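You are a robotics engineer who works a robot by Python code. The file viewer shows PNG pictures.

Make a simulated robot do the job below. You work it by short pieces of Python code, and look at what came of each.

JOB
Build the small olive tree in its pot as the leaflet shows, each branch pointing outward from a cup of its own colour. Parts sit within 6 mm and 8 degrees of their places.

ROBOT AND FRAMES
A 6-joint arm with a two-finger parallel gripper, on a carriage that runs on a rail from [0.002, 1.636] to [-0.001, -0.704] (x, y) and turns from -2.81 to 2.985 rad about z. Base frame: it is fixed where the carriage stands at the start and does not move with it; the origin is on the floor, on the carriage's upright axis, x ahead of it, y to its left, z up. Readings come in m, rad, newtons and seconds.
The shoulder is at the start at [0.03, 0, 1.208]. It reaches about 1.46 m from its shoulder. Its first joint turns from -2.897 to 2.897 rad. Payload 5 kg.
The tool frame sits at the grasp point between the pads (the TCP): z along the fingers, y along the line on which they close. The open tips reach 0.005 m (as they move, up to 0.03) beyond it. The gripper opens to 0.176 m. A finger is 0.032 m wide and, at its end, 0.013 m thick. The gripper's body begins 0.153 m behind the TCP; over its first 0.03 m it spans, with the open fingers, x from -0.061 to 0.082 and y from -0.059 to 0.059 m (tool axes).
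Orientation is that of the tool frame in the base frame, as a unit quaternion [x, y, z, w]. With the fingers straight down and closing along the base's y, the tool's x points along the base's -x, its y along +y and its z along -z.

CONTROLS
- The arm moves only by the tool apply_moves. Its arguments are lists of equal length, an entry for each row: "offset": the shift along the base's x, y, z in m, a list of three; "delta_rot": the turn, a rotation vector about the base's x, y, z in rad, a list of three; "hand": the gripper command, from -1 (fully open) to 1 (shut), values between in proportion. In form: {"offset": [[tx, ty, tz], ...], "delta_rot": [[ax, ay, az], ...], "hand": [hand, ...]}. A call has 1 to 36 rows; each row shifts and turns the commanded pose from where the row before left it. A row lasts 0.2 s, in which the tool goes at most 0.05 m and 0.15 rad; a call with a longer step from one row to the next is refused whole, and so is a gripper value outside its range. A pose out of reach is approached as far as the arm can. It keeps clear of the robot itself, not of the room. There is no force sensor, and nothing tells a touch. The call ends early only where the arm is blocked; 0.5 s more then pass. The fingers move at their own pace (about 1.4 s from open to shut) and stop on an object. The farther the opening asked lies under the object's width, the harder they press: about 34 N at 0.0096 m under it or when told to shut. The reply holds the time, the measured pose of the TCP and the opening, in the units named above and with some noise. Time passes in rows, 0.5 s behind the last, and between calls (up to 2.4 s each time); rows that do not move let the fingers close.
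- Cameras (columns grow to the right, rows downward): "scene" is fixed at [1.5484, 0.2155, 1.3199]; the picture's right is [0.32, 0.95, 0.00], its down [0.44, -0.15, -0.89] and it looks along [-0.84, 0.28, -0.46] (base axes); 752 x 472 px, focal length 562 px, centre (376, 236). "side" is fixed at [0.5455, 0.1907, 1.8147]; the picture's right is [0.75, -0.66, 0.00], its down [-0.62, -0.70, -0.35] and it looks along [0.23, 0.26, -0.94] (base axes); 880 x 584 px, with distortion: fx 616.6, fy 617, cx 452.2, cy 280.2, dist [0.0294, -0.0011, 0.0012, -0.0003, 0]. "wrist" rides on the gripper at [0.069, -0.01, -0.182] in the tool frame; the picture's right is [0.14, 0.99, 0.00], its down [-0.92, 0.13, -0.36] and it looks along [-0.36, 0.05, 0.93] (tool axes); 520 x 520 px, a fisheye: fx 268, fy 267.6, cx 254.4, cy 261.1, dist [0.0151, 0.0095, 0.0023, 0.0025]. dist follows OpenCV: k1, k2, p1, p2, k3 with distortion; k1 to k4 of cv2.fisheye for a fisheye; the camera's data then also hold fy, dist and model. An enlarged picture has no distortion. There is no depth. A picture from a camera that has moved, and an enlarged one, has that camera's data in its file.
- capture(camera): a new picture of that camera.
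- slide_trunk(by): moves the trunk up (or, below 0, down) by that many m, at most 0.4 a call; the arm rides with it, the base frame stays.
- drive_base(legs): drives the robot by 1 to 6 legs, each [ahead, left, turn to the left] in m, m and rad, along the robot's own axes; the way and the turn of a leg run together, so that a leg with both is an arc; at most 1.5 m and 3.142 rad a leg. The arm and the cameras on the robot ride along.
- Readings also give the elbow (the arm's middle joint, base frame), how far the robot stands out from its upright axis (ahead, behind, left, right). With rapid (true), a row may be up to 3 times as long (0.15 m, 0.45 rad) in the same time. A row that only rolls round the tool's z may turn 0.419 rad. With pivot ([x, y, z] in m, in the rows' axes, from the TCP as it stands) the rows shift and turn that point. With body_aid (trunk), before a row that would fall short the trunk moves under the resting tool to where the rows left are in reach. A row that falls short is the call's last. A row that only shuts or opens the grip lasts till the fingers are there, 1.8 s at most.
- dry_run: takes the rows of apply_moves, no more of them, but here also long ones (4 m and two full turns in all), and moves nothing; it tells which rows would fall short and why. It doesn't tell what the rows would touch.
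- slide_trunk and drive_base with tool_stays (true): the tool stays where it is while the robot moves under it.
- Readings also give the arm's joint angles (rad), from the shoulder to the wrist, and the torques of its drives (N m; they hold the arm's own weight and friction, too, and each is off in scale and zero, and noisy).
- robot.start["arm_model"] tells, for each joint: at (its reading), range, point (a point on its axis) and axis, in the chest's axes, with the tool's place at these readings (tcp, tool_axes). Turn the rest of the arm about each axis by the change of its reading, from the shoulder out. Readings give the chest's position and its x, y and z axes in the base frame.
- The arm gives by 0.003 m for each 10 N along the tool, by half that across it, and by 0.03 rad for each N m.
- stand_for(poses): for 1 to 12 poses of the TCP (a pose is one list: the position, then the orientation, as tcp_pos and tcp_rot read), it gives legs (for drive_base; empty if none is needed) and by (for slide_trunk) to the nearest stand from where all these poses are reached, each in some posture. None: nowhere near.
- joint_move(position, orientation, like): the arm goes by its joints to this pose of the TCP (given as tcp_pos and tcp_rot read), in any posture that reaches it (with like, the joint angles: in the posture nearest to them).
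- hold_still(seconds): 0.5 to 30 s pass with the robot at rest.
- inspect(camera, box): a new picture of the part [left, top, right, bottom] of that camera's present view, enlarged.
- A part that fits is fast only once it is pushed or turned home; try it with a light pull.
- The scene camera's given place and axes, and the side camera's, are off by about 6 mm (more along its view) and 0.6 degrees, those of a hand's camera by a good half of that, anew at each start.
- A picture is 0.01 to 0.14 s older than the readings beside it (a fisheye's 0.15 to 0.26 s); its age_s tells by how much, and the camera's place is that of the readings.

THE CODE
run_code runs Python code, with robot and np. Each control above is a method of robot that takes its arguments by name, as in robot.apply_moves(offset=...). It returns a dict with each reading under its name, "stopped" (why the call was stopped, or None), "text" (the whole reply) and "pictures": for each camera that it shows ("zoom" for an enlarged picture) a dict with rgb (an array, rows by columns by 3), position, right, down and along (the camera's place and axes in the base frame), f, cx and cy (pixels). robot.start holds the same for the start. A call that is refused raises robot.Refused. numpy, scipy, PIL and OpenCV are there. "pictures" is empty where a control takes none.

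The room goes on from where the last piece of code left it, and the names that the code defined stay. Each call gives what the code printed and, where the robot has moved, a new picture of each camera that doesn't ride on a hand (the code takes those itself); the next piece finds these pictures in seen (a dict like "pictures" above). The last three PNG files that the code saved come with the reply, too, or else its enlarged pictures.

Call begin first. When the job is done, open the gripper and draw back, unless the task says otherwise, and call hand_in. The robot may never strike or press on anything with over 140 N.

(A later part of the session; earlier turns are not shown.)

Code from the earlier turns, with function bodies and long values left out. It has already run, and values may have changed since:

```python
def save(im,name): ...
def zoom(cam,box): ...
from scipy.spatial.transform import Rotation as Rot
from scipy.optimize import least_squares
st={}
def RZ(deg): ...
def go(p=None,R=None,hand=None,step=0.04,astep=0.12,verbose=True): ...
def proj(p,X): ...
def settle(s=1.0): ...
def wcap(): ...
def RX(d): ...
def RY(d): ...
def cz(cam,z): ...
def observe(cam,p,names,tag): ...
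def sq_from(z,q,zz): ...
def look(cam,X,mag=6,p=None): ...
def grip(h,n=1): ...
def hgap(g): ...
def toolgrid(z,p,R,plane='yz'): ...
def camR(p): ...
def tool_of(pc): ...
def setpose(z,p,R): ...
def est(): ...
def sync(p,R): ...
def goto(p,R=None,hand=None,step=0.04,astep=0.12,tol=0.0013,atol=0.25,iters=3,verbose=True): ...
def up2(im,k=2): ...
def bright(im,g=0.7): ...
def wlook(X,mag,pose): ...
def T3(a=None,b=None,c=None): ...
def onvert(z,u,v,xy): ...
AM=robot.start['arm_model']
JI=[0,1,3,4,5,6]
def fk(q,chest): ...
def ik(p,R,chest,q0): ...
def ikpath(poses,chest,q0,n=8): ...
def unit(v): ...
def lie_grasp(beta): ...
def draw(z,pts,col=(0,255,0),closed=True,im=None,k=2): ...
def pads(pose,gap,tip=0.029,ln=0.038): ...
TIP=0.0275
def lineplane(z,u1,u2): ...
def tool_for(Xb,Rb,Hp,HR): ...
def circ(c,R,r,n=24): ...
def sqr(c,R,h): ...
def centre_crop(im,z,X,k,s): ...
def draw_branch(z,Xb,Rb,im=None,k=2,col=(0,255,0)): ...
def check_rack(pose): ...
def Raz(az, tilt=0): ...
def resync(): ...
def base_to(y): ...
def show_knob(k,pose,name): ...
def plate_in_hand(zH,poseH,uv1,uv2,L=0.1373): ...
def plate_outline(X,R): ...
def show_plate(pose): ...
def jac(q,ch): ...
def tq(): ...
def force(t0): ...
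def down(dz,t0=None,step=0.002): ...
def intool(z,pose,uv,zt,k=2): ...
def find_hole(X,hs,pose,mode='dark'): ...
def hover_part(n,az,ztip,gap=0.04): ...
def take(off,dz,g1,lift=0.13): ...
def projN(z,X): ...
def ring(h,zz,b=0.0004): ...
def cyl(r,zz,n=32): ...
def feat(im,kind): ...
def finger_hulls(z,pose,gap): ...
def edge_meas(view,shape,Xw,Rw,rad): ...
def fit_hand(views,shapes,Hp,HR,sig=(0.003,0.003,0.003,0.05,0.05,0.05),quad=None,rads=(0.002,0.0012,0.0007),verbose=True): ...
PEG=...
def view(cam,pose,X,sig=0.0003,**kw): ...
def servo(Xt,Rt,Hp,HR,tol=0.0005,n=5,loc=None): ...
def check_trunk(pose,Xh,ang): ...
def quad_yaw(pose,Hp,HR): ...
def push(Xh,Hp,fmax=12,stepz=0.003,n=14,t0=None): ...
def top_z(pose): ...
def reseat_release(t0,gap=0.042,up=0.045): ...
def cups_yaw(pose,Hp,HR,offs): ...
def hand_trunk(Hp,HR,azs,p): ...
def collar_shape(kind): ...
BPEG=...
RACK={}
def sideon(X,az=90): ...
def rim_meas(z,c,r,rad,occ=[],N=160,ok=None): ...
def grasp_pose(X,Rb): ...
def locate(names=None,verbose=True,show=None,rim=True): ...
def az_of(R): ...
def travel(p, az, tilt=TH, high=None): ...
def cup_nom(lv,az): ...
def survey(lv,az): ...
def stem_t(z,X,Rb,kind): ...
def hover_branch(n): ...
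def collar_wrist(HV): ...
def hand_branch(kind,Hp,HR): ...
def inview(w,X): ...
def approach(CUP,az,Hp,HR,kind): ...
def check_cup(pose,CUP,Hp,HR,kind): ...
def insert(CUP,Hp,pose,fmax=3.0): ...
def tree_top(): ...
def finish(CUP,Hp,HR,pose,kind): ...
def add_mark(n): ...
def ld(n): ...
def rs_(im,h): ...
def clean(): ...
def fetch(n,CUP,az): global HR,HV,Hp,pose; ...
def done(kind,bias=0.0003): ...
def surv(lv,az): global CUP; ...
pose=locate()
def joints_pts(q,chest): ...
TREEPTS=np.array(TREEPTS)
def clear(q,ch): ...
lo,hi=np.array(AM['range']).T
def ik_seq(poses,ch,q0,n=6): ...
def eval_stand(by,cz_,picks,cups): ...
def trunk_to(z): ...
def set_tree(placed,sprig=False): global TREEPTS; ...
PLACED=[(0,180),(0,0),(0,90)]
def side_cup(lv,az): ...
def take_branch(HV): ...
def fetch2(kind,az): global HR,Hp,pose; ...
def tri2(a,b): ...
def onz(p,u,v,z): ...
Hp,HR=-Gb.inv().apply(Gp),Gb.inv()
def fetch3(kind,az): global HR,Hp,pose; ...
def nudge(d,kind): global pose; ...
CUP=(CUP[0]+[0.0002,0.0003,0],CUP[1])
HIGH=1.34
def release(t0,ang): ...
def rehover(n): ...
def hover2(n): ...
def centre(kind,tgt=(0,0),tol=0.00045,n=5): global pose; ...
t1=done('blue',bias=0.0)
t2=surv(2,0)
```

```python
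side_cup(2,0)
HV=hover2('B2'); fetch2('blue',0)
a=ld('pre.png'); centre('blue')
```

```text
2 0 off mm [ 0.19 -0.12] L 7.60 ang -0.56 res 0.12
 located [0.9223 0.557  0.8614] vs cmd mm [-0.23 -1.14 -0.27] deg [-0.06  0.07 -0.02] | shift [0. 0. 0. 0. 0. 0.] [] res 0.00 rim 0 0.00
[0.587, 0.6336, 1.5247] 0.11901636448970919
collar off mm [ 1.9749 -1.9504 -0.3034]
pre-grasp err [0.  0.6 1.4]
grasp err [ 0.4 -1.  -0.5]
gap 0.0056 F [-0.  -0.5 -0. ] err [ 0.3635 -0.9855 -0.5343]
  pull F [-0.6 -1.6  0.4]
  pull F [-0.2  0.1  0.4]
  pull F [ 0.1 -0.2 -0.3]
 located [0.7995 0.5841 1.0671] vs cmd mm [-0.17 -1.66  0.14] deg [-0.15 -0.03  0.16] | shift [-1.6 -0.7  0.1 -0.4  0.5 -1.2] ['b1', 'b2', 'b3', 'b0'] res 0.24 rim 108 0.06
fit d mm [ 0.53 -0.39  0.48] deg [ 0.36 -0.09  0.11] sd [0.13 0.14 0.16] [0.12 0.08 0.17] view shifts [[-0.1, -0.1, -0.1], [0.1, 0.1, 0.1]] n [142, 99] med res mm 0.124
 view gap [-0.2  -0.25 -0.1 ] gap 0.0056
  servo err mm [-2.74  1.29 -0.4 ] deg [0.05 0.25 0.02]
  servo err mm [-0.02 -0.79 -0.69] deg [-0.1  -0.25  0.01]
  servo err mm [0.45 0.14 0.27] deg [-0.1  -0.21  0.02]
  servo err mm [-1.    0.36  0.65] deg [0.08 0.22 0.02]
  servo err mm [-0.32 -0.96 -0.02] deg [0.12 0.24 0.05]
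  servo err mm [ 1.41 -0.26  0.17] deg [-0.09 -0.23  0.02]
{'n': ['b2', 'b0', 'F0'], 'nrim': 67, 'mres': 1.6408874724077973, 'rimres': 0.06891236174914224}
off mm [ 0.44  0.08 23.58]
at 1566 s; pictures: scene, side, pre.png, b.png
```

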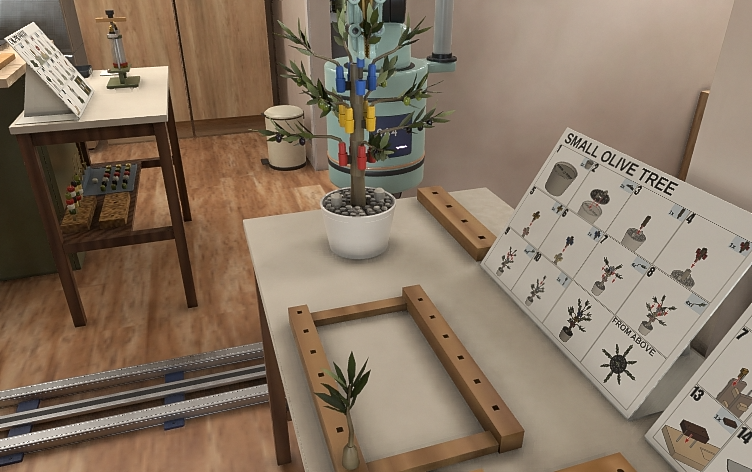

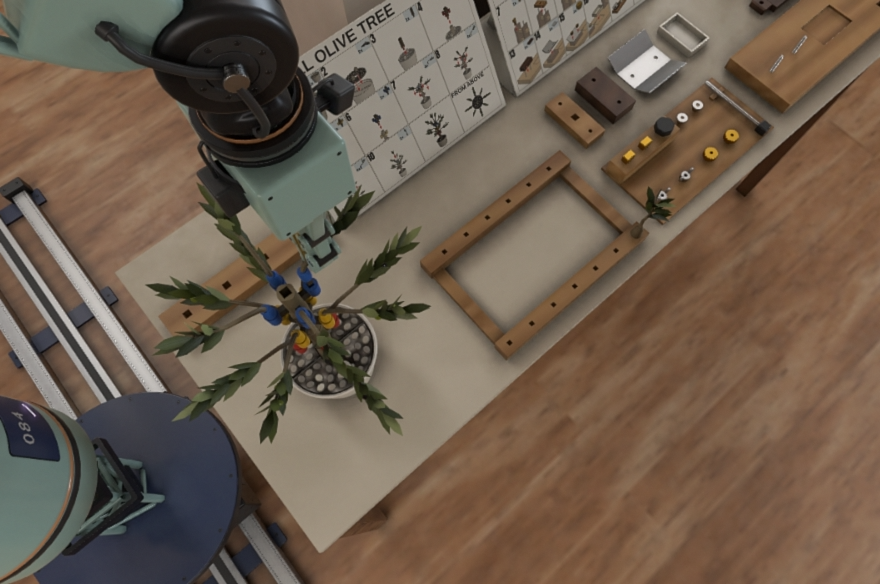

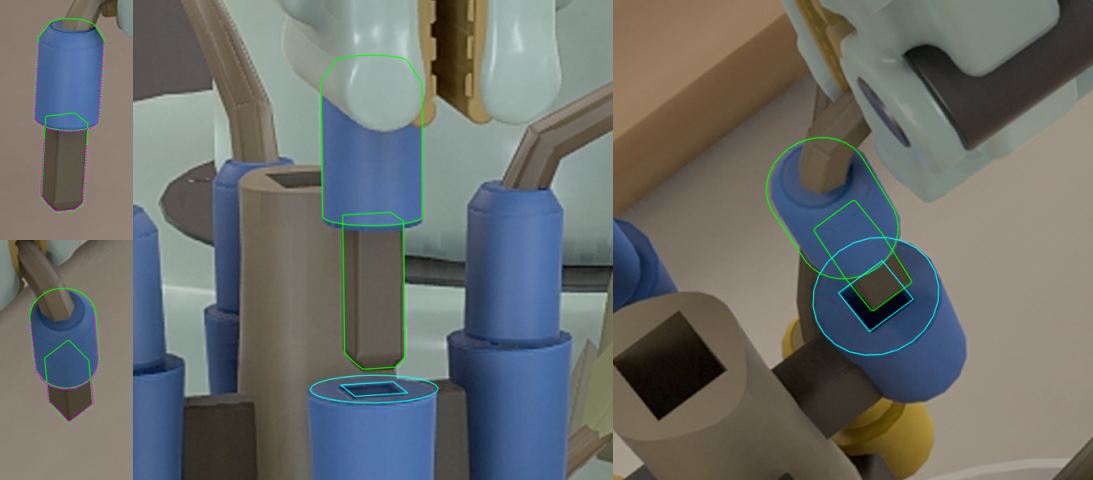

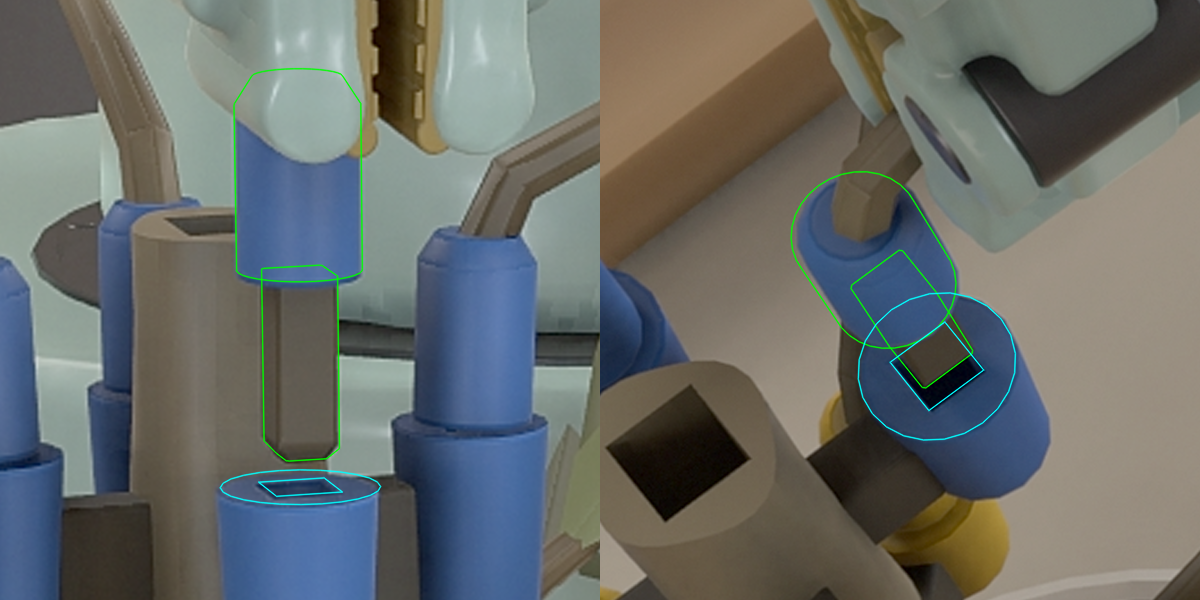

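```python
t1=done('blue',bias=0.0004); PLACED.append((2,0)); set_tree(PLACED)
travel([0.80,0.62,HIGH],90); settle(0.5); tree_top()
save(t1,'o.png')
XS=np.array([1.1047,0.3305,0.7907])
z1=look('scene',XS+[0,0,0.07],3.5); z2=look('side',XS+[0,0,0.07],6)
save(np.hstack([rs_(bright(z1['rgb']),620),rs_(bright(z2['rgb']),620)]),'p.png')
a=zoom('side',[365,125,438,195])['rgb']; b=zoom('side',[405,95,475,165])['rgb']; c=zoom('scene',[560,325,680,405])['rgb']
save(np.hstack([rs_(bright(a),450),rs_(bright(b),450),rs_(bright(c),450)]),'q.png')
```

```text
21.1:[-0.1, -0.1, -0.3] 18.6:[0.2, 0.0, -0.5] 16.1:[0.1, 0.0, -0.2] 13.6:[0.3, -0.0, -0.5] 11.1:[-0.1, 0.1, 0.4] 8.6:[0.1, -0.2, -0.0] 6.1:[-0.3, -0.1, 0.1] 3.6:[0.1, -0.1, -0.1] 1.1:[-0.4, -0.1, 0.2] -0.1:[0.3, -0.1, -0.2] -1.3:[0.0, 0.4, 0.1] -2.5:[0.5, -0.0, 2.2] -3.7:[0.8, 0.1, 4.5]
seat off mm [-1.3372  0.8679 -0.2791]
release F [0.3 0.2 3.2] [-0.2 -0.1 -0.1]
tree top off mm [-0.    0.64] ang 0.52
tree top off mm [-0.    0.64] ang 0.52
at 1592 s; pictures: scene, side, o.png, p.png
```

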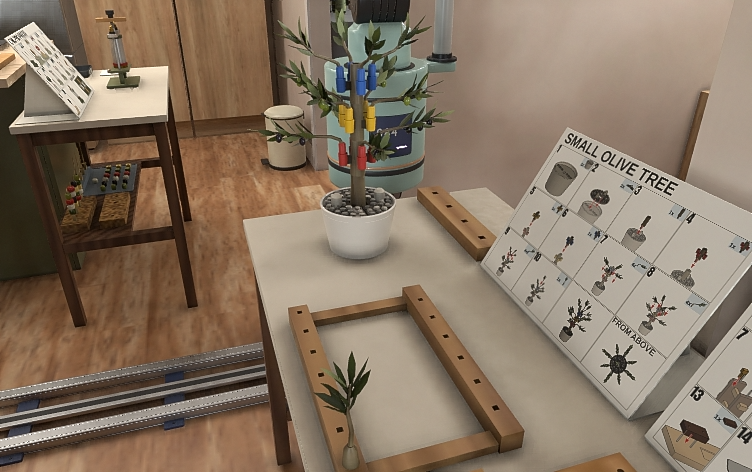

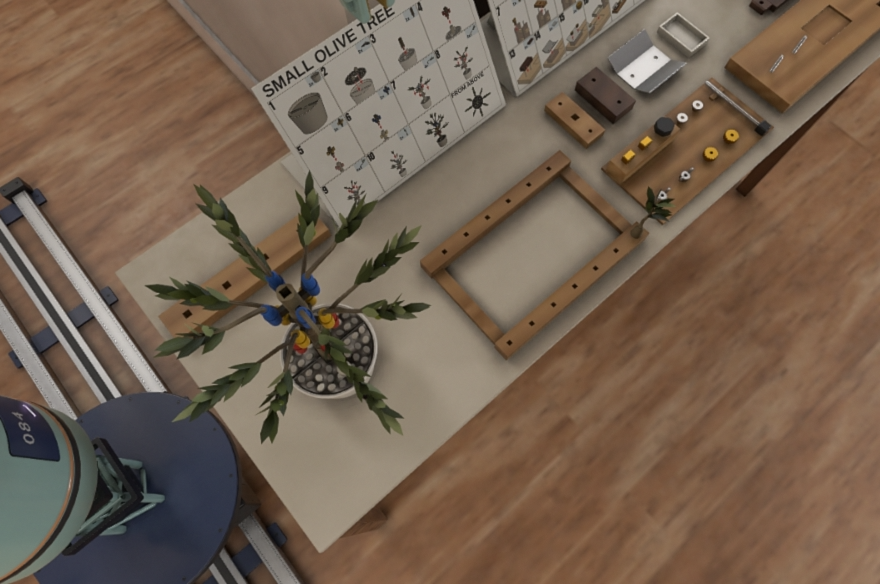

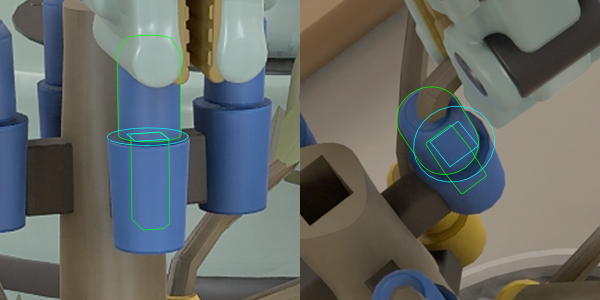

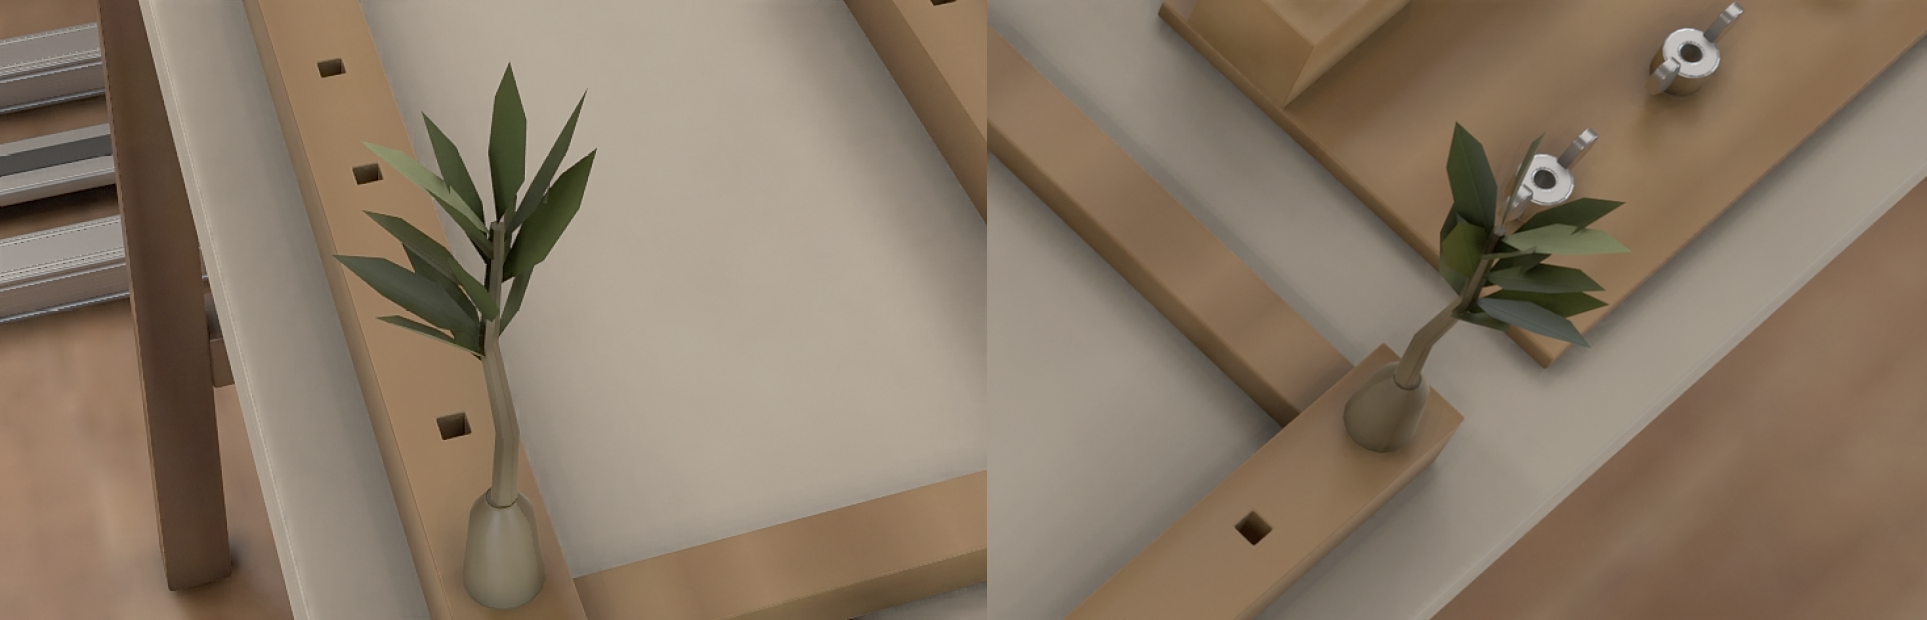

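```python
clean()
a=zoom('side',[360,125,440,195])['rgb']; b=zoom('scene',[535,280,635,360])['rgb']; c=zoom('scene',[565,320,675,405])['rgb']
for nm,im in(('q1.png',a),('q2.png',b),('q3.png',c)): save(up2(bright(im),1.4),nm)
```

```text
at 1592 s; pictures: q1.png, q2.png, q3.png
```

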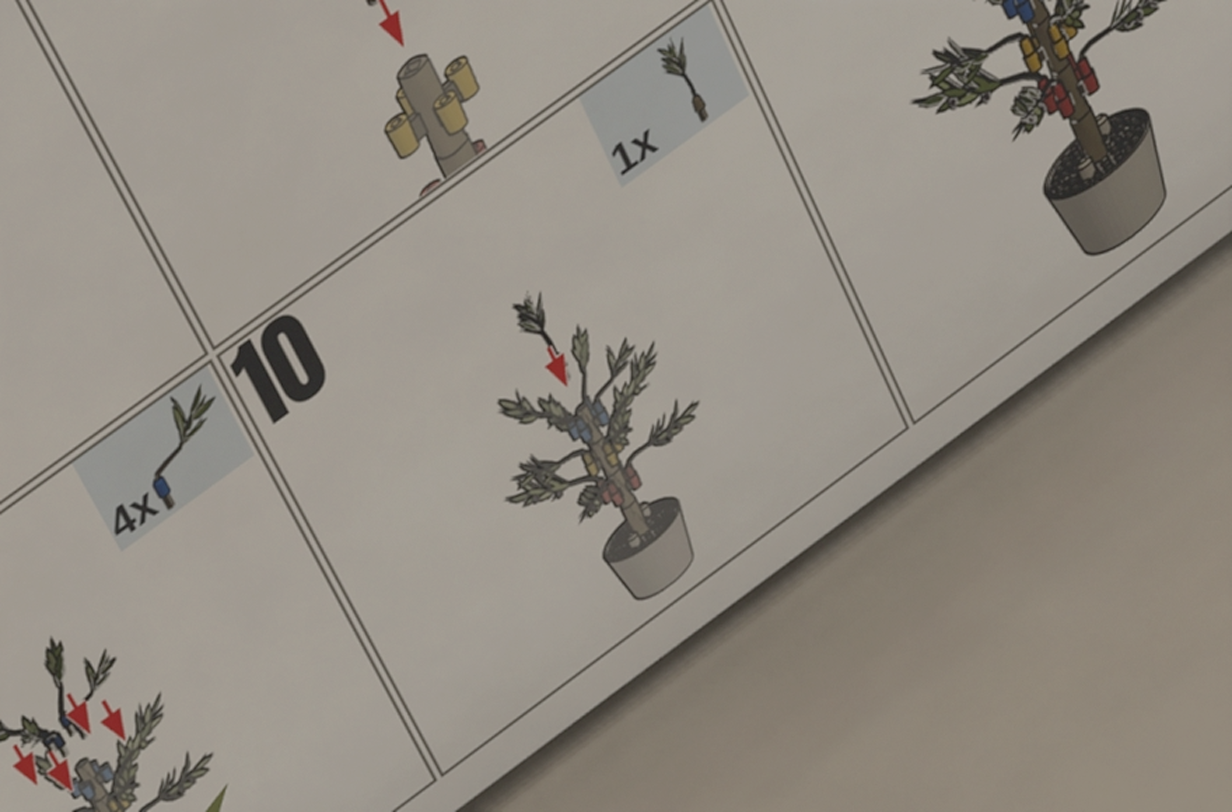

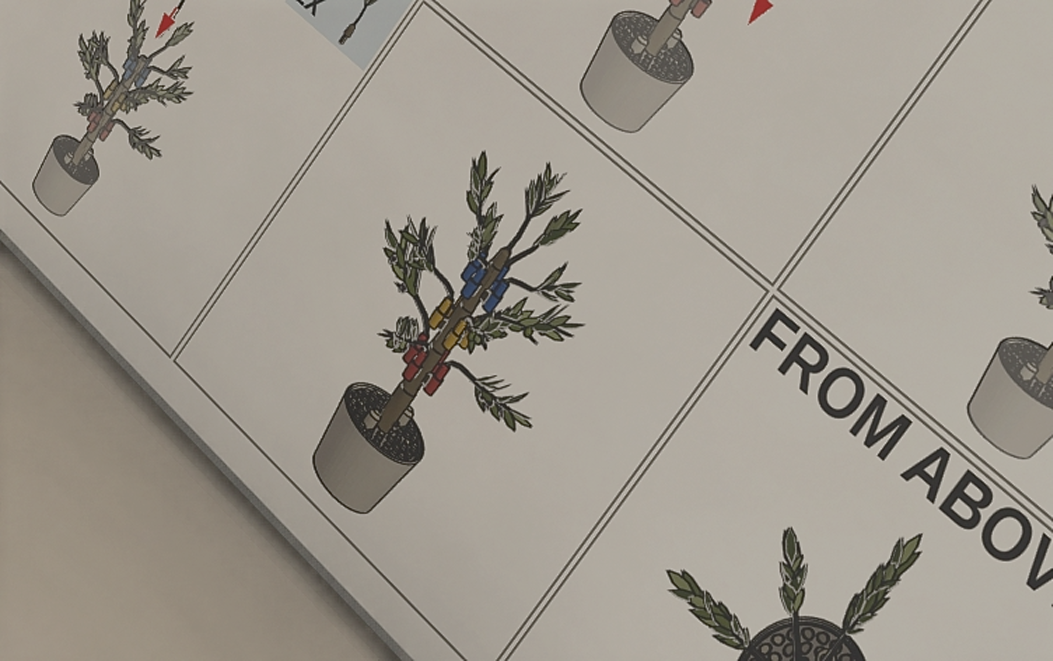

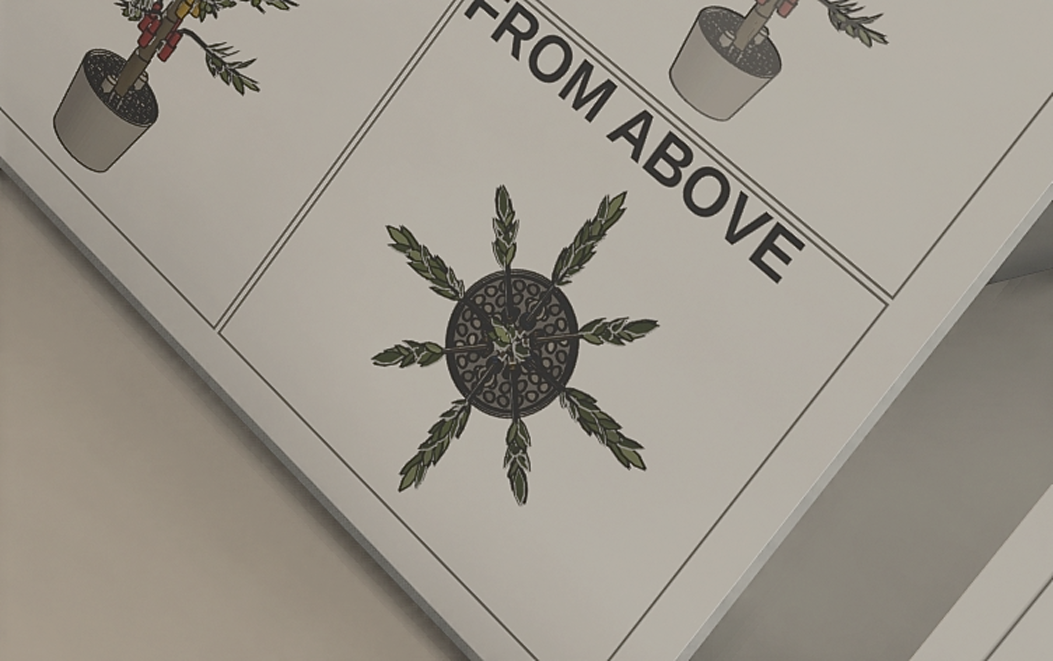

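```python
def tri_p(a,b):
    a=np.array(a)/(620/472); b=(np.array(b)-[987,0])/(620/584)
    s=least_squares(lambda X:np.concatenate([proj(z1,X)-a,proj(z2,X)-b]),XS+[0,0,0.05]); return np.round((s.x-XS)*1000,1),np.round(s.fun,1)
for nm,a,b in[('base',(503,577),(1381,416)),('bulbtop',(504,497),(1407,378)),('bend',(506,437),(1420,343)),('leaf0',(490,345),(1460,305)),('top',(497,225),(1497,235)),('t1',(510,63),(1456,122)),('t2',(587,90),(1543,133)),('t3',(363,142),(1630,250)),('t4',(333,256),(1590,346)),('t5',(422,112),(1625,203)),('t6',(363,211),(1608,303)),('t7',(378,317),(1508,328))]:
    print(nm,*tri_p(a,b))
print(AM['point'],AM['tcp'])
print(PEG['V'][:8] if isinstance(PEG,dict) else PEG, BPEG)
```

```text
base [-0.7  0.7  0.3] [ 0.3 -0.1  0.2  0.2]
bulbtop [-1.3  1.  27.3] [-2.   0.6 -1.2 -1.5]
bend [-1.8  2.7 46.8] [-0.1  0.  -0.1 -0.1]
leaf0 [-2.7 -0.7 77. ] [-1.1  0.3 -0.7 -0.9]
top [ -2.2   1.6 114. ] [-1.7  0.5 -1.  -1.3]
t1 [-12.1  17.1 152.9] [26.2 -8.3 14.1 20.1]
t2 [  5.2  13.8 153.3] [-26.2   8.3 -14.5 -20.6]
t3 [ -1.1 -28.4 147.6] [-1.1  0.3 -0.6 -0.8]
t4 [ -6.6 -35.8 111.6] [-0.8  0.2 -0.5 -0.6]
t5 [  3.  -17.9 155.8] [-8.6  2.4 -5.  -6.5]
t6 [ -2.8 -30.7 126.3] [-6.8  1.8 -4.  -5. ]
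t7 [ -6.8 -20.4  90.1] [17.4 -4.6 10.2 13. ]
[[0.03, 0.0, -0.178], [0.03, 0.0, 0.0], [0.0965, 0.0193, 0.1822], [0.2922, 0.076, 0.5912], [0.4089, 0.1098, 0.4916], [0.5807, 0.1595, 0.2264], [0.5807, 0.1595, 0.1564]] [0.5808, 0.1595, -0.1066]
[[ 0.0055  0.0051  0.    ]
 [ 0.0051  0.0055  0.    ]
 [ 0.0055 -0.0051  0.    ]
 [ 0.0051 -0.0055  0.    ]
 [-0.0055  0.0051  0.    ]
 [-0.0051  0.0055  0.    ]
 [-0.0055 -0.0051  0.    ]
 [-0.0051 -0.0055  0.    ]] {'V': array([[ 0.0035,  0.0032,  0.    ],
       [ 0.0032,  0.0035,  0.    ],
       [ 0.0035, -0.0032,  0.    ],
       [ 0.0032, -0.0035,  0.    ],
       [-0.0035,  0.0032,  0.    ],
       [-0.0032,  0.0035,  0.    ],
       [-0.0035, -0.0032,  0.    ],
       [-0.0032, -0.0035,  0.    ],
       [ 0.0035,  0.0032, -0.0188],
       [ 0.0032,  0.0035, -0.0188],
       [ 0.0035, -0.0032, -0.0188],
       [ 0.0032, -0.0035, -0.0188],
       [-0.0035,  0.0032, -0.0188],
       [-0.0032,  0.0035, -0.0188],
       [-0.0035, -0.0032, -0.0188],
       [-0.0032, -0.0035, -0.0188],
       [ 0.0024,  0.0021, -0.02  ],
       [ 0.0021,  0.0024, -0.02  ],
       [ 0.0024, -0.0021, -0.02  ],
       [ 0.0021, -0.0024, -0.02  ],
       [-0.0024,  0.0021, -0.02  ],
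       [-0.0021,  0.0024, -0.02  ],
       [-0.0024, -0.0021, -0.02  ],
       [-0.0021, -0.0024, -0.02  ]]), 'kind': 'dark', 'use': <function <lambda> at 0x7fc7bf9068e0>, 'cams': ('scene',)}
at 1592 s; pictures: none, as the robot has not moved
```

```python
XS=np.array([1.1040,0.3312,0.7907])
def sprig_pose(X,az,th=45,zG=0.046,d=0.008,ys=0.0):
    R=Raz(az,th); return np.array(X)+[0,0,zG]+R.apply([0,ys,d-TIP]),R
XT=np.array([0.554,0.5032,1.1308])
set_tree(PLACED); q_now=np.array(st['last']['joint angles'])
def clear2(q,ch,p,R):
    P=joints_pts(q,ch); a,b=P[5],p-R.apply([0,0,0.153]); d=b-a; f=np.clip((TREEPTS-a)@d/(d@d),0,1)
    return np.linalg.norm(TREEPTS-a-f[:,None]*d,axis=1).min()-0.085
for cz_ in(1.06,1.2,1.35):
  for by in(-0.2,0.0,0.15,0.3):
    ch=np.array([0.0013,by,cz_]); q0,e=ik(np.array([0.85,0.25,1.30]),Raz(90,2),ch,q_now)
    p,R=sprig_pose(XS,180); seq=[(np.array([0.98,0.3,1.15]),Raz(180,10)),(p+[-0.05,0,0.12],R),(p+[-0.04,0,0.04],R),(p,R)]
    q,m,m6,cl,er=ik_seq(seq,ch,q0,5)
    print(by,cz_,'margin %.2f q6 %.2f clear %.2f %.2f err %.4f'%(m,m6,cl,clear2(q,ch,p,R),er),np.round(q,2))
print()
for cz_ in(1.06,1.2,1.35):
  for by in(0.0,0.15,0.3,0.5,0.72):
    ch=np.array([0.0013,by,cz_]); q0,e=ik(np.array([0.85,0.45,1.30]),Raz(90,2),ch,q_now)
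    p,R=sprig_pose(XT,90); seq=[(np.array([0.85,0.5,1.36]),R),(p+[0,0,0.17],R),(p,R)]
    q,m,m6,cl,er=ik_seq(seq,ch,q0,5)
    print(by,cz_,'margin %.2f q6 %.2f clear %.2f %.2f err %.4f'%(m,m6,cl,clear2(q,ch,p,R),er),np.round(q,2))
```

```text
-0.2 1.06 margin 0.25 q6 0.44 clear 0.01 0.09 err 0.0000 [-0.57  1.05  0.    1.2  -1.14  0.44  1.52]
0.0 1.06 margin 0.48 q6 0.27 clear 0.01 0.09 err 0.0000 [-0.38  0.93  0.    1.5  -1.71  0.27  1.99]
0.15 1.06 margin 0.49 q6 0.17 clear 0.01 0.09 err 0.0000 [-0.22  0.88  0.    1.63 -2.32  0.21  2.48]
0.3 1.06 margin 0.57 q6 0.10 clear 0.01 0.09 err 0.0000 [-0.04  0.86  0.    1.68  0.14 -0.19 -0.11]
-0.2 1.2 margin 0.60 q6 0.40 clear 0.02 0.09 err 0.0000 [-0.57  1.2   0.    1.18 -1.41  0.4   1.83]
0.0 1.2 margin 0.47 q6 0.25 clear 0.02 0.09 err 0.0000 [-0.38  1.09  0.    1.48 -2.16  0.32  2.46]
0.15 1.2 margin 0.14 q6 0.13 clear 0.02 0.09 err 0.0000 [-0.22  1.05  0.    1.61 -2.66  0.33  2.83]
0.3 1.2 margin 0.75 q6 0.06 clear 0.02 0.09 err 0.0000 [-0.04  1.04  0.    1.66  0.08 -0.34 -0.05]
-0.2 1.35 margin 0.67 q6 0.38 clear 0.02 0.09 err 0.0000 [-0.57  1.39  0.    1.06 -1.6   0.39  2.03]
0.0 1.35 margin 0.24 q6 0.22 clear 0.03 0.09 err 0.0000 [-0.38  1.29  0.    1.39 -2.37  0.39  2.68]
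0.15 1.35 margin 0.01 q6 0.11 clear 0.03 0.09 err 0.0000 [-0.22  1.26  0.    1.52 -2.77  0.43  2.96]
0.3 1.35 margin 0.79 q6 0.02 clear 0.03 0.09 err 0.0000 [-0.04  1.24  0.    1.57  0.06 -0.46 -0.03]

0.0 1.06 margin -0.37 q6 1.92 clear 0.05 0.01 err 0.0382 [-0.96  0.7   0.    1.18 -0.44  1.92  2.53]
0.15 1.06 margin -0.25 q6 1.72 clear 0.02 0.01 err 0.0071 [-0.86  0.52  0.    1.53 -0.49  1.72  2.51]
0.3 1.06 margin 0.05 q6 1.56 clear 0.05 0.01 err 0.0000 [-0.71  0.37  0.    1.79 -0.56  1.56  2.46]
0.5 1.06 margin 0.30 q6 1.37 clear 0.07 0.01 err 0.0000 [-0.45  0.22  0.    2.03 -0.71  1.37  2.34]
0.72 1.06 margin 0.43 q6 1.13 clear 0.13 0.01 err 0.0000 [-0.06  0.14  0.    2.13 -0.89  1.13  2.15]
0.0 1.2 margin -1.03 q6 1.62 clear -0.09 0.01 err 0.0184 [-0.96  1.74  0.   -1.   -1.46  2.72  1.24]
0.15 1.2 margin 0.05 q6 1.45 clear 0.13 0.01 err 0.0000 [-0.86  0.62  0.    1.67 -0.48  1.51  2.63]
0.3 1.2 margin 0.28 q6 1.34 clear 0.13 0.01 err 0.0000 [-0.71  0.49  0.    1.93 -0.58  1.34  2.61]
0.5 1.2 margin 0.40 q6 1.15 clear 0.13 0.01 err 0.0000 [-0.45  0.37  0.    2.17 -0.77  1.15  2.55]
0.72 1.2 margin 0.28 q6 0.95 clear 0.13 0.01 err 0.0000 [-0.06  0.31  0.    2.29 -1.05  0.95  2.45]
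0.0 1.35 margin -0.15 q6 1.34 clear 0.13 0.01 err 0.0016 [-0.96  0.91  0.    1.41 -0.42  1.52  2.71]
0.15 1.35 margin 0.27 q6 1.18 clear 0.13 0.01 err 0.0000 [-0.86  0.78  0.    1.74 -0.5   1.3   2.73]
0.3 1.35 margin 0.24 q6 1.08 clear 0.13 0.01 err 0.0000 [-0.71  0.68  0.    2.   -0.63  1.13  2.76]
0.5 1.35 margin 0.19 q6 0.94 clear 0.13 0.01 err 0.0000 [-0.45  0.59  0.    2.25 -0.91  0.94  2.81]
0.72 1.35 margin 0.15 q6 0.82 clear 0.13 0.01 err 0.0000 [-0.06  0.56  0.    2.37 -1.31  0.82  2.86]
at 1592 s; pictures: none, as the robot has not moved
```

```python
CAMP=np.array([[0.5455,0.1907,1.8147],[1.5484,0.2155,1.3199]])
def seg_clear(PT,q,ch,p,R):
    P=joints_pts(q,ch); m=9
    for a,b,r in((P[1],P[3],0.11),(P[3],P[4],0.12),(P[4],P[5],0.085),(P[5],p-R.apply([0,0,0.17]),0.08)):
        d=b-a; f=np.clip((PT-a)@d/(d@d),0,1); m=min(m,np.linalg.norm(PT-a-f[:,None]*d,axis=1).min()-r)
    return m
def route(steps,n=10):
    r=st['last']; q=np.array(r['joint angles']); ch0=np.array(r['chest position']); p0,R_0=st['p'].copy(),st['R']
    for s in steps:
        p=np.array(s.get('p',p0),float); R=s.get('R',R_0); ch=np.array([ch0[0],s.get('by',ch0[1]),s.get('cz',ch0[2])]); rv=(R*R_0.inv()).as_rotvec(); m=m6=ct=cc=9; er=0; dq=0
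        for f in np.linspace(0,1,n+1)[1:]:
            pp,RR,c=p0+(p-p0)*f,Rot.from_rotvec(rv*f)*R_0,ch0+(ch-ch0)*f; qn,e=ik(pp,RR,c,q); dq=max(dq,np.abs(qn-q).max()); q=qn
            m=min(m,np.minimum(q-lo,hi-q)[JI].min()); m6=min(m6,abs(q[5])); ct=min(ct,seg_clear(TREEPTS,q,c,pp,RR)); cc=min(cc,seg_clear(CAMP,q,c,pp,RR)); er=max(er,e)
        print(np.round(p,3),ch[1:].round(2),'margin %.2f q6 %.2f tree %.2f cam %.2f err %.4f dq %.2f'%(m,m6,ct,cc,er,dq),np.round(q,2)); p0,R_0,ch0=p,R,ch
pG,RG=sprig_pose(XS,180); pT,RT=sprig_pose(XT,90)
route([dict(p=[0.92,0.5,1.3]),dict(p=[0.92,0.35,1.05]),dict(cz=1.12),dict(by=-0.15),dict(p=[1.0,0.3,1.05],R=Raz(180,5)),dict(p=pG+[-0.04,0,0.17],R=RG),dict(p=pG+[-0.04,0,0.01]),dict(p=pG),dict(p=pG+[0,0,0.15]),
       dict(p=[0.98,0.33,1.05],R=Raz(180,10)),dict(p=[0.92,0.33,1.05],R=Raz(90,10)),dict(by=0.72),dict(cz=1.2),dict(p=[0.86,0.45,1.1],R=RT),dict(p=[0.86,0.5,1.36]),dict(p=pT+[0,0,0.17]),dict(p=pT)])
```

```text
[0.92 0.5  1.3 ] [0.72 1.2 ] margin 0.63 q6 1.27 tree 0.18 cam 0.30 err 0.0000 dq 0.05 [ 0.23  0.68  0.    1.08 -0.03  1.38  1.35]
[0.92 0.35 1.05] [0.72 1.2 ] margin 0.67 q6 1.03 tree 0.11 cam 0.27 err 0.0000 dq 0.04 [ 0.38  0.88  0.    1.22 -0.04  1.03  1.21]
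[0.92 0.35 1.05] [0.72 1.12] margin 0.86 q6 1.05 tree 0.07 cam 0.28 err 0.0000 dq 0.01 [ 0.38  0.83  0.    1.15 -0.04  1.15  1.2 ]
[0.92 0.35 1.05] [-0.15  1.12] margin 0.67 q6 1.04 tree 0.05 cam 0.15 err 0.0000 dq 0.19 [-0.52  0.96  0.    0.86 -0.03  1.34  2.1 ]
[1.   0.3  1.05] [-0.15  1.12] margin 0.67 q6 1.29 tree 0.15 cam 0.24 err 0.0000 dq 0.17 [-0.45  1.    0.    0.77 -0.04  1.29  0.46]
[1.05  0.331 1.02 ] [-0.15  1.12] margin 0.82 q6 0.43 tree 0.08 cam 0.20 err 0.0000 dq 0.24 [-0.55  0.86  0.    1.38 -1.11  0.43  1.48]
[1.05  0.331 0.86 ] [-0.15  1.12] margin 1.04 q6 0.38 tree 0.01 cam 0.21 err 0.0000 dq 0.05 [-0.55  1.02  0.    1.41 -1.55  0.38  1.96]
[1.09  0.331 0.85 ] [-0.15  1.12] margin 0.99 q6 0.37 tree 0.01 cam 0.28 err 0.0000 dq 0.02 [-0.53  1.07  0.    1.29 -1.41  0.37  1.79]
[1.09  0.331 1.   ] [-0.15  1.12] margin 1.00 q6 0.37 tree 0.03 cam 0.23 err 0.0000 dq 0.04 [-0.53  0.93  0.    1.27 -1.03  0.43  1.38]
[0.98 0.33 1.05] [-0.15  1.12] margin 0.88 q6 0.46 tree 0.11 cam 0.22 err 0.0000 dq 0.19 [-0.49  0.93  0.    0.93 -0.09  1.13  0.53]
[0.92 0.33 1.05] [-0.15  1.12] margin 0.56 q6 1.14 tree 0.13 cam 0.23 err 0.0000 dq 0.18 [-0.54  1.    0.    0.79 -0.15  1.45  2.14]
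[0.92 0.33 1.05] [0.72 1.12] margin 0.68 q6 1.03 tree 0.05 cam 0.16 err 0.0000 dq 0.21 [ 0.36  0.81  0.    1.19 -0.19  1.08  1.3 ]
[0.92 0.33 1.05] [0.72 1.2 ] margin 0.94 q6 0.97 tree 0.08 cam 0.29 err 0.0000 dq 0.01 [ 0.36  0.87  0.    1.26 -0.2   0.97  1.32]
[0.86 0.45 1.1 ] [0.72 1.2 ] margin 0.81 q6 0.88 tree 0.04 cam 0.30 err 0.0000 dq 0.10 [ 0.04  0.75  0.    1.64 -0.99  1.01  2.2 ]
[0.86 0.5  1.36] [0.72 1.2 ] margin 0.69 q6 1.03 tree 0.05 cam 0.42 err 0.0000 dq 0.04 [-0.02  0.55  0.    1.41 -0.82  1.31  1.86]
[0.554 0.517 1.361] [0.72 1.2 ] margin 0.47 q6 1.17 tree 0.19 cam 0.43 err 0.0000 dq 0.08 [-0.06  0.11  0.    2.09 -0.87  1.17  2.09]
[0.554 0.517 1.191] [0.72 1.2 ] margin 0.28 q6 0.95 tree 0.02 cam 0.46 err 0.0000 dq 0.04 [-0.06  0.31  0.    2.29 -1.05  0.95  2.45]
at 1592 s; pictures: none, as the robot has not moved
```

```python
go([0.92,0.5,1.3],Raz(90,2),verbose=False); go([0.92,0.35,1.07]); resync(); trunk_to(1.16); base_to(-0.15)
route([dict(p=[1.0,0.3,1.07],R=Raz(180,5)),dict(p=pG+[0,0,0.19],R=RG),dict(p=pG)])
```

```text
at [0.9194, 0.3497, 1.071] err mm [-0.6 -0.3  1. ] rot err deg [ 0.22  0.16 -0.  ] gap 0.0178 q [0.386, 0.866, 0.0, 1.194, -0.033, 1.073, 1.201]
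chest [0.0005, 0.719, 1.1605] None [0.921, 0.3479, 1.0712] [0.384, 0.84, 0.0, 1.168, -0.037, 1.119, 1.203]
base [-0.0027, -0.1488, -0.015] None [0.9265, 0.3375, 1.0709]
[1.   0.3  1.07] [-0.15  1.16] margin 0.71 q6 1.26 tree 0.16 cam 0.21 err 0.0000 dq 0.17 [-0.45  1.01  0.    0.79 -0.04  1.26  0.46]
[1.09  0.331 1.04 ] [-0.15  1.16] margin 0.83 q6 0.43 tree 0.12 cam 0.18 err 0.0000 dq 0.22 [-0.53  0.93  0.    1.27 -1.03  0.43  1.38]
[1.09  0.331 0.85 ] [-0.15  1.16] margin 0.94 q6 0.37 tree 0.03 cam 0.20 err 0.0000 dq 0.05 [-0.53  1.12  0.    1.28 -1.5   0.37  1.89]
at 1618 s; pictures: scene, side
```

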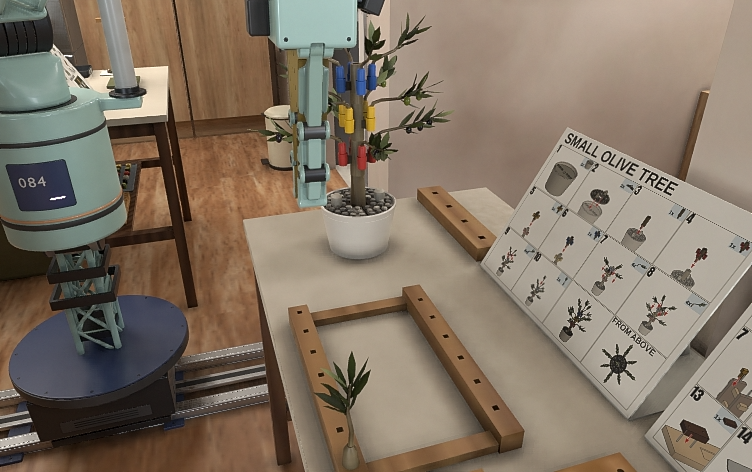

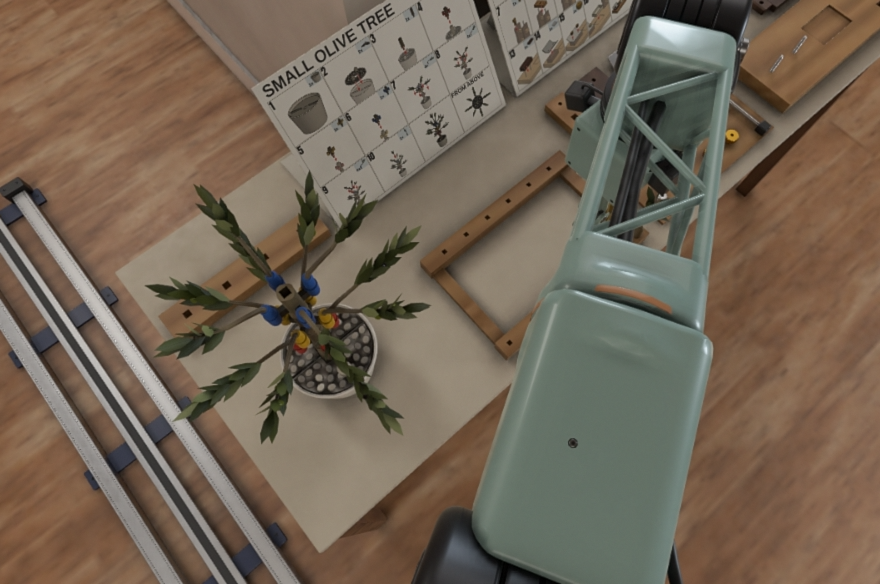

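```python
grip(hgap(0.10)); go([1.0,0.3,1.07],Raz(180,5),step=0.03,astep=0.1,verbose=False); go(pG+[0,0,0.19],RG,step=0.03,astep=0.06); goto(pG+[0,0,0.14],RG,iters=2)
save(wcap()['rgb'],'w.png')
```

```text
at [1.0892, 0.332, 1.0395] err mm [-1.   0.8 -1. ] rot err deg [-0.    0.33  0.  ] gap 0.0997 q [-0.541, 0.93, 0.0, 1.267, -1.016, 0.431, 1.363]
goto [1.0902 0.3312 0.9905] err mm [ 0.4  0.1 -0.4] deg [-0.23 -0.21  0.1 ] n 2 gap 0.0997 q [-0.541, 0.977, 0.0, 1.281, -1.161, 0.403, 1.517]
at 1629 s; pictures: scene, side, w.png
```

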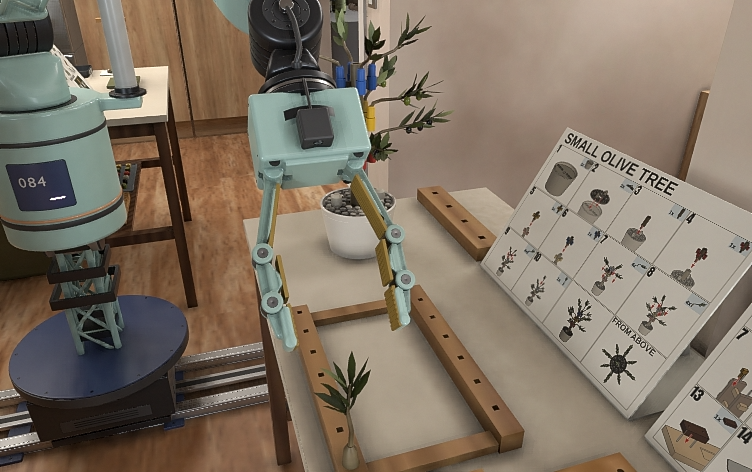

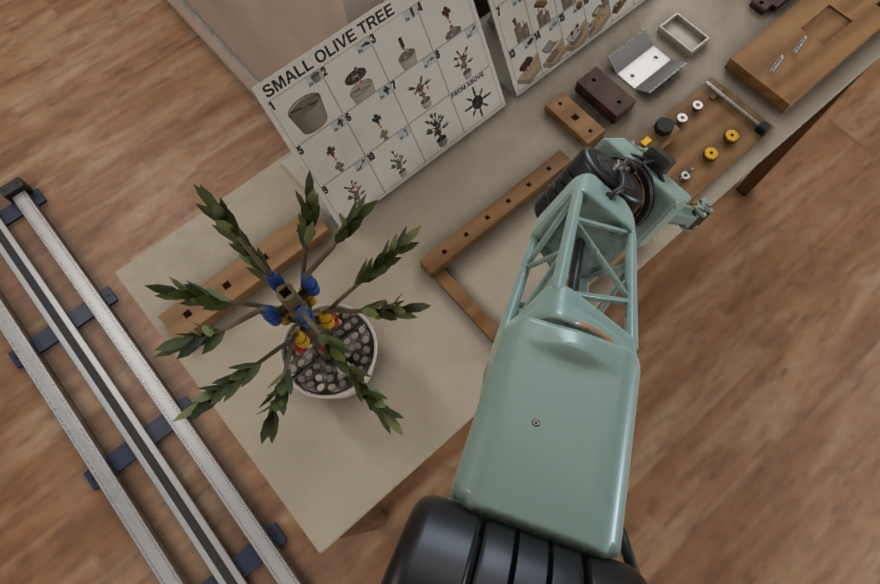

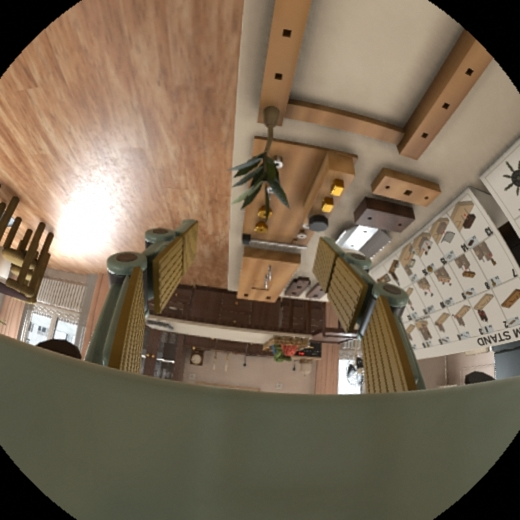

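```python
go(pG+[0,0,0.06],RG,step=0.02,verbose=False); goto(pG+[0,0,0.004],RG,iters=2,step=0.012)
pose=locate(rim=False)
zw=wlook(XS+[0,0,0.06],3.2,pose); zs=look('scene',XS+[0,0,0.05],5); zd=look('side',XS+[0,0,0.05],6)
STEMS=np.array([[0,0,0],[-0.6,0.3,27],[-1.1,2.0,46.5],[-2.0,-1.4,77],[-1.5,0.9,114]])/1000
def ov(z,k=1.0):
    im=up2(bright(z['rgb']),k); k=im.shape[1]/z['rgb'].shape[1]
    im=draw(z,XS+STEMS,(255,0,255),False,im,k=k); im=draw(z,circ(XS,RZ(0),0.011),im=im,k=k); return im
save(ov(zw,2),'a.png'); save(np.hstack([rs_(ov(zs,1.3),600),rs_(ov(zd),600)]),'b.png')
```

```text
goto [1.0902 0.3312 0.8545] err mm [-0.8 -0.4 -0.9] deg [ 0.24 -0.05 -0.27] n 2 gap 0.0997 q [-0.541, 1.119, 0.0, 1.283, -1.497, 0.367, 1.888]
 located [1.0894 0.3308 0.8536] vs cmd mm [-0.82 -0.42 -0.89] deg [ 0.24 -0.05 -0.27] | shift [0. 0. 0. 0. 0. 0.] [] res 0.00 rim 0 0.00
at 1634 s; pictures: scene, side, a.png, b.png
```

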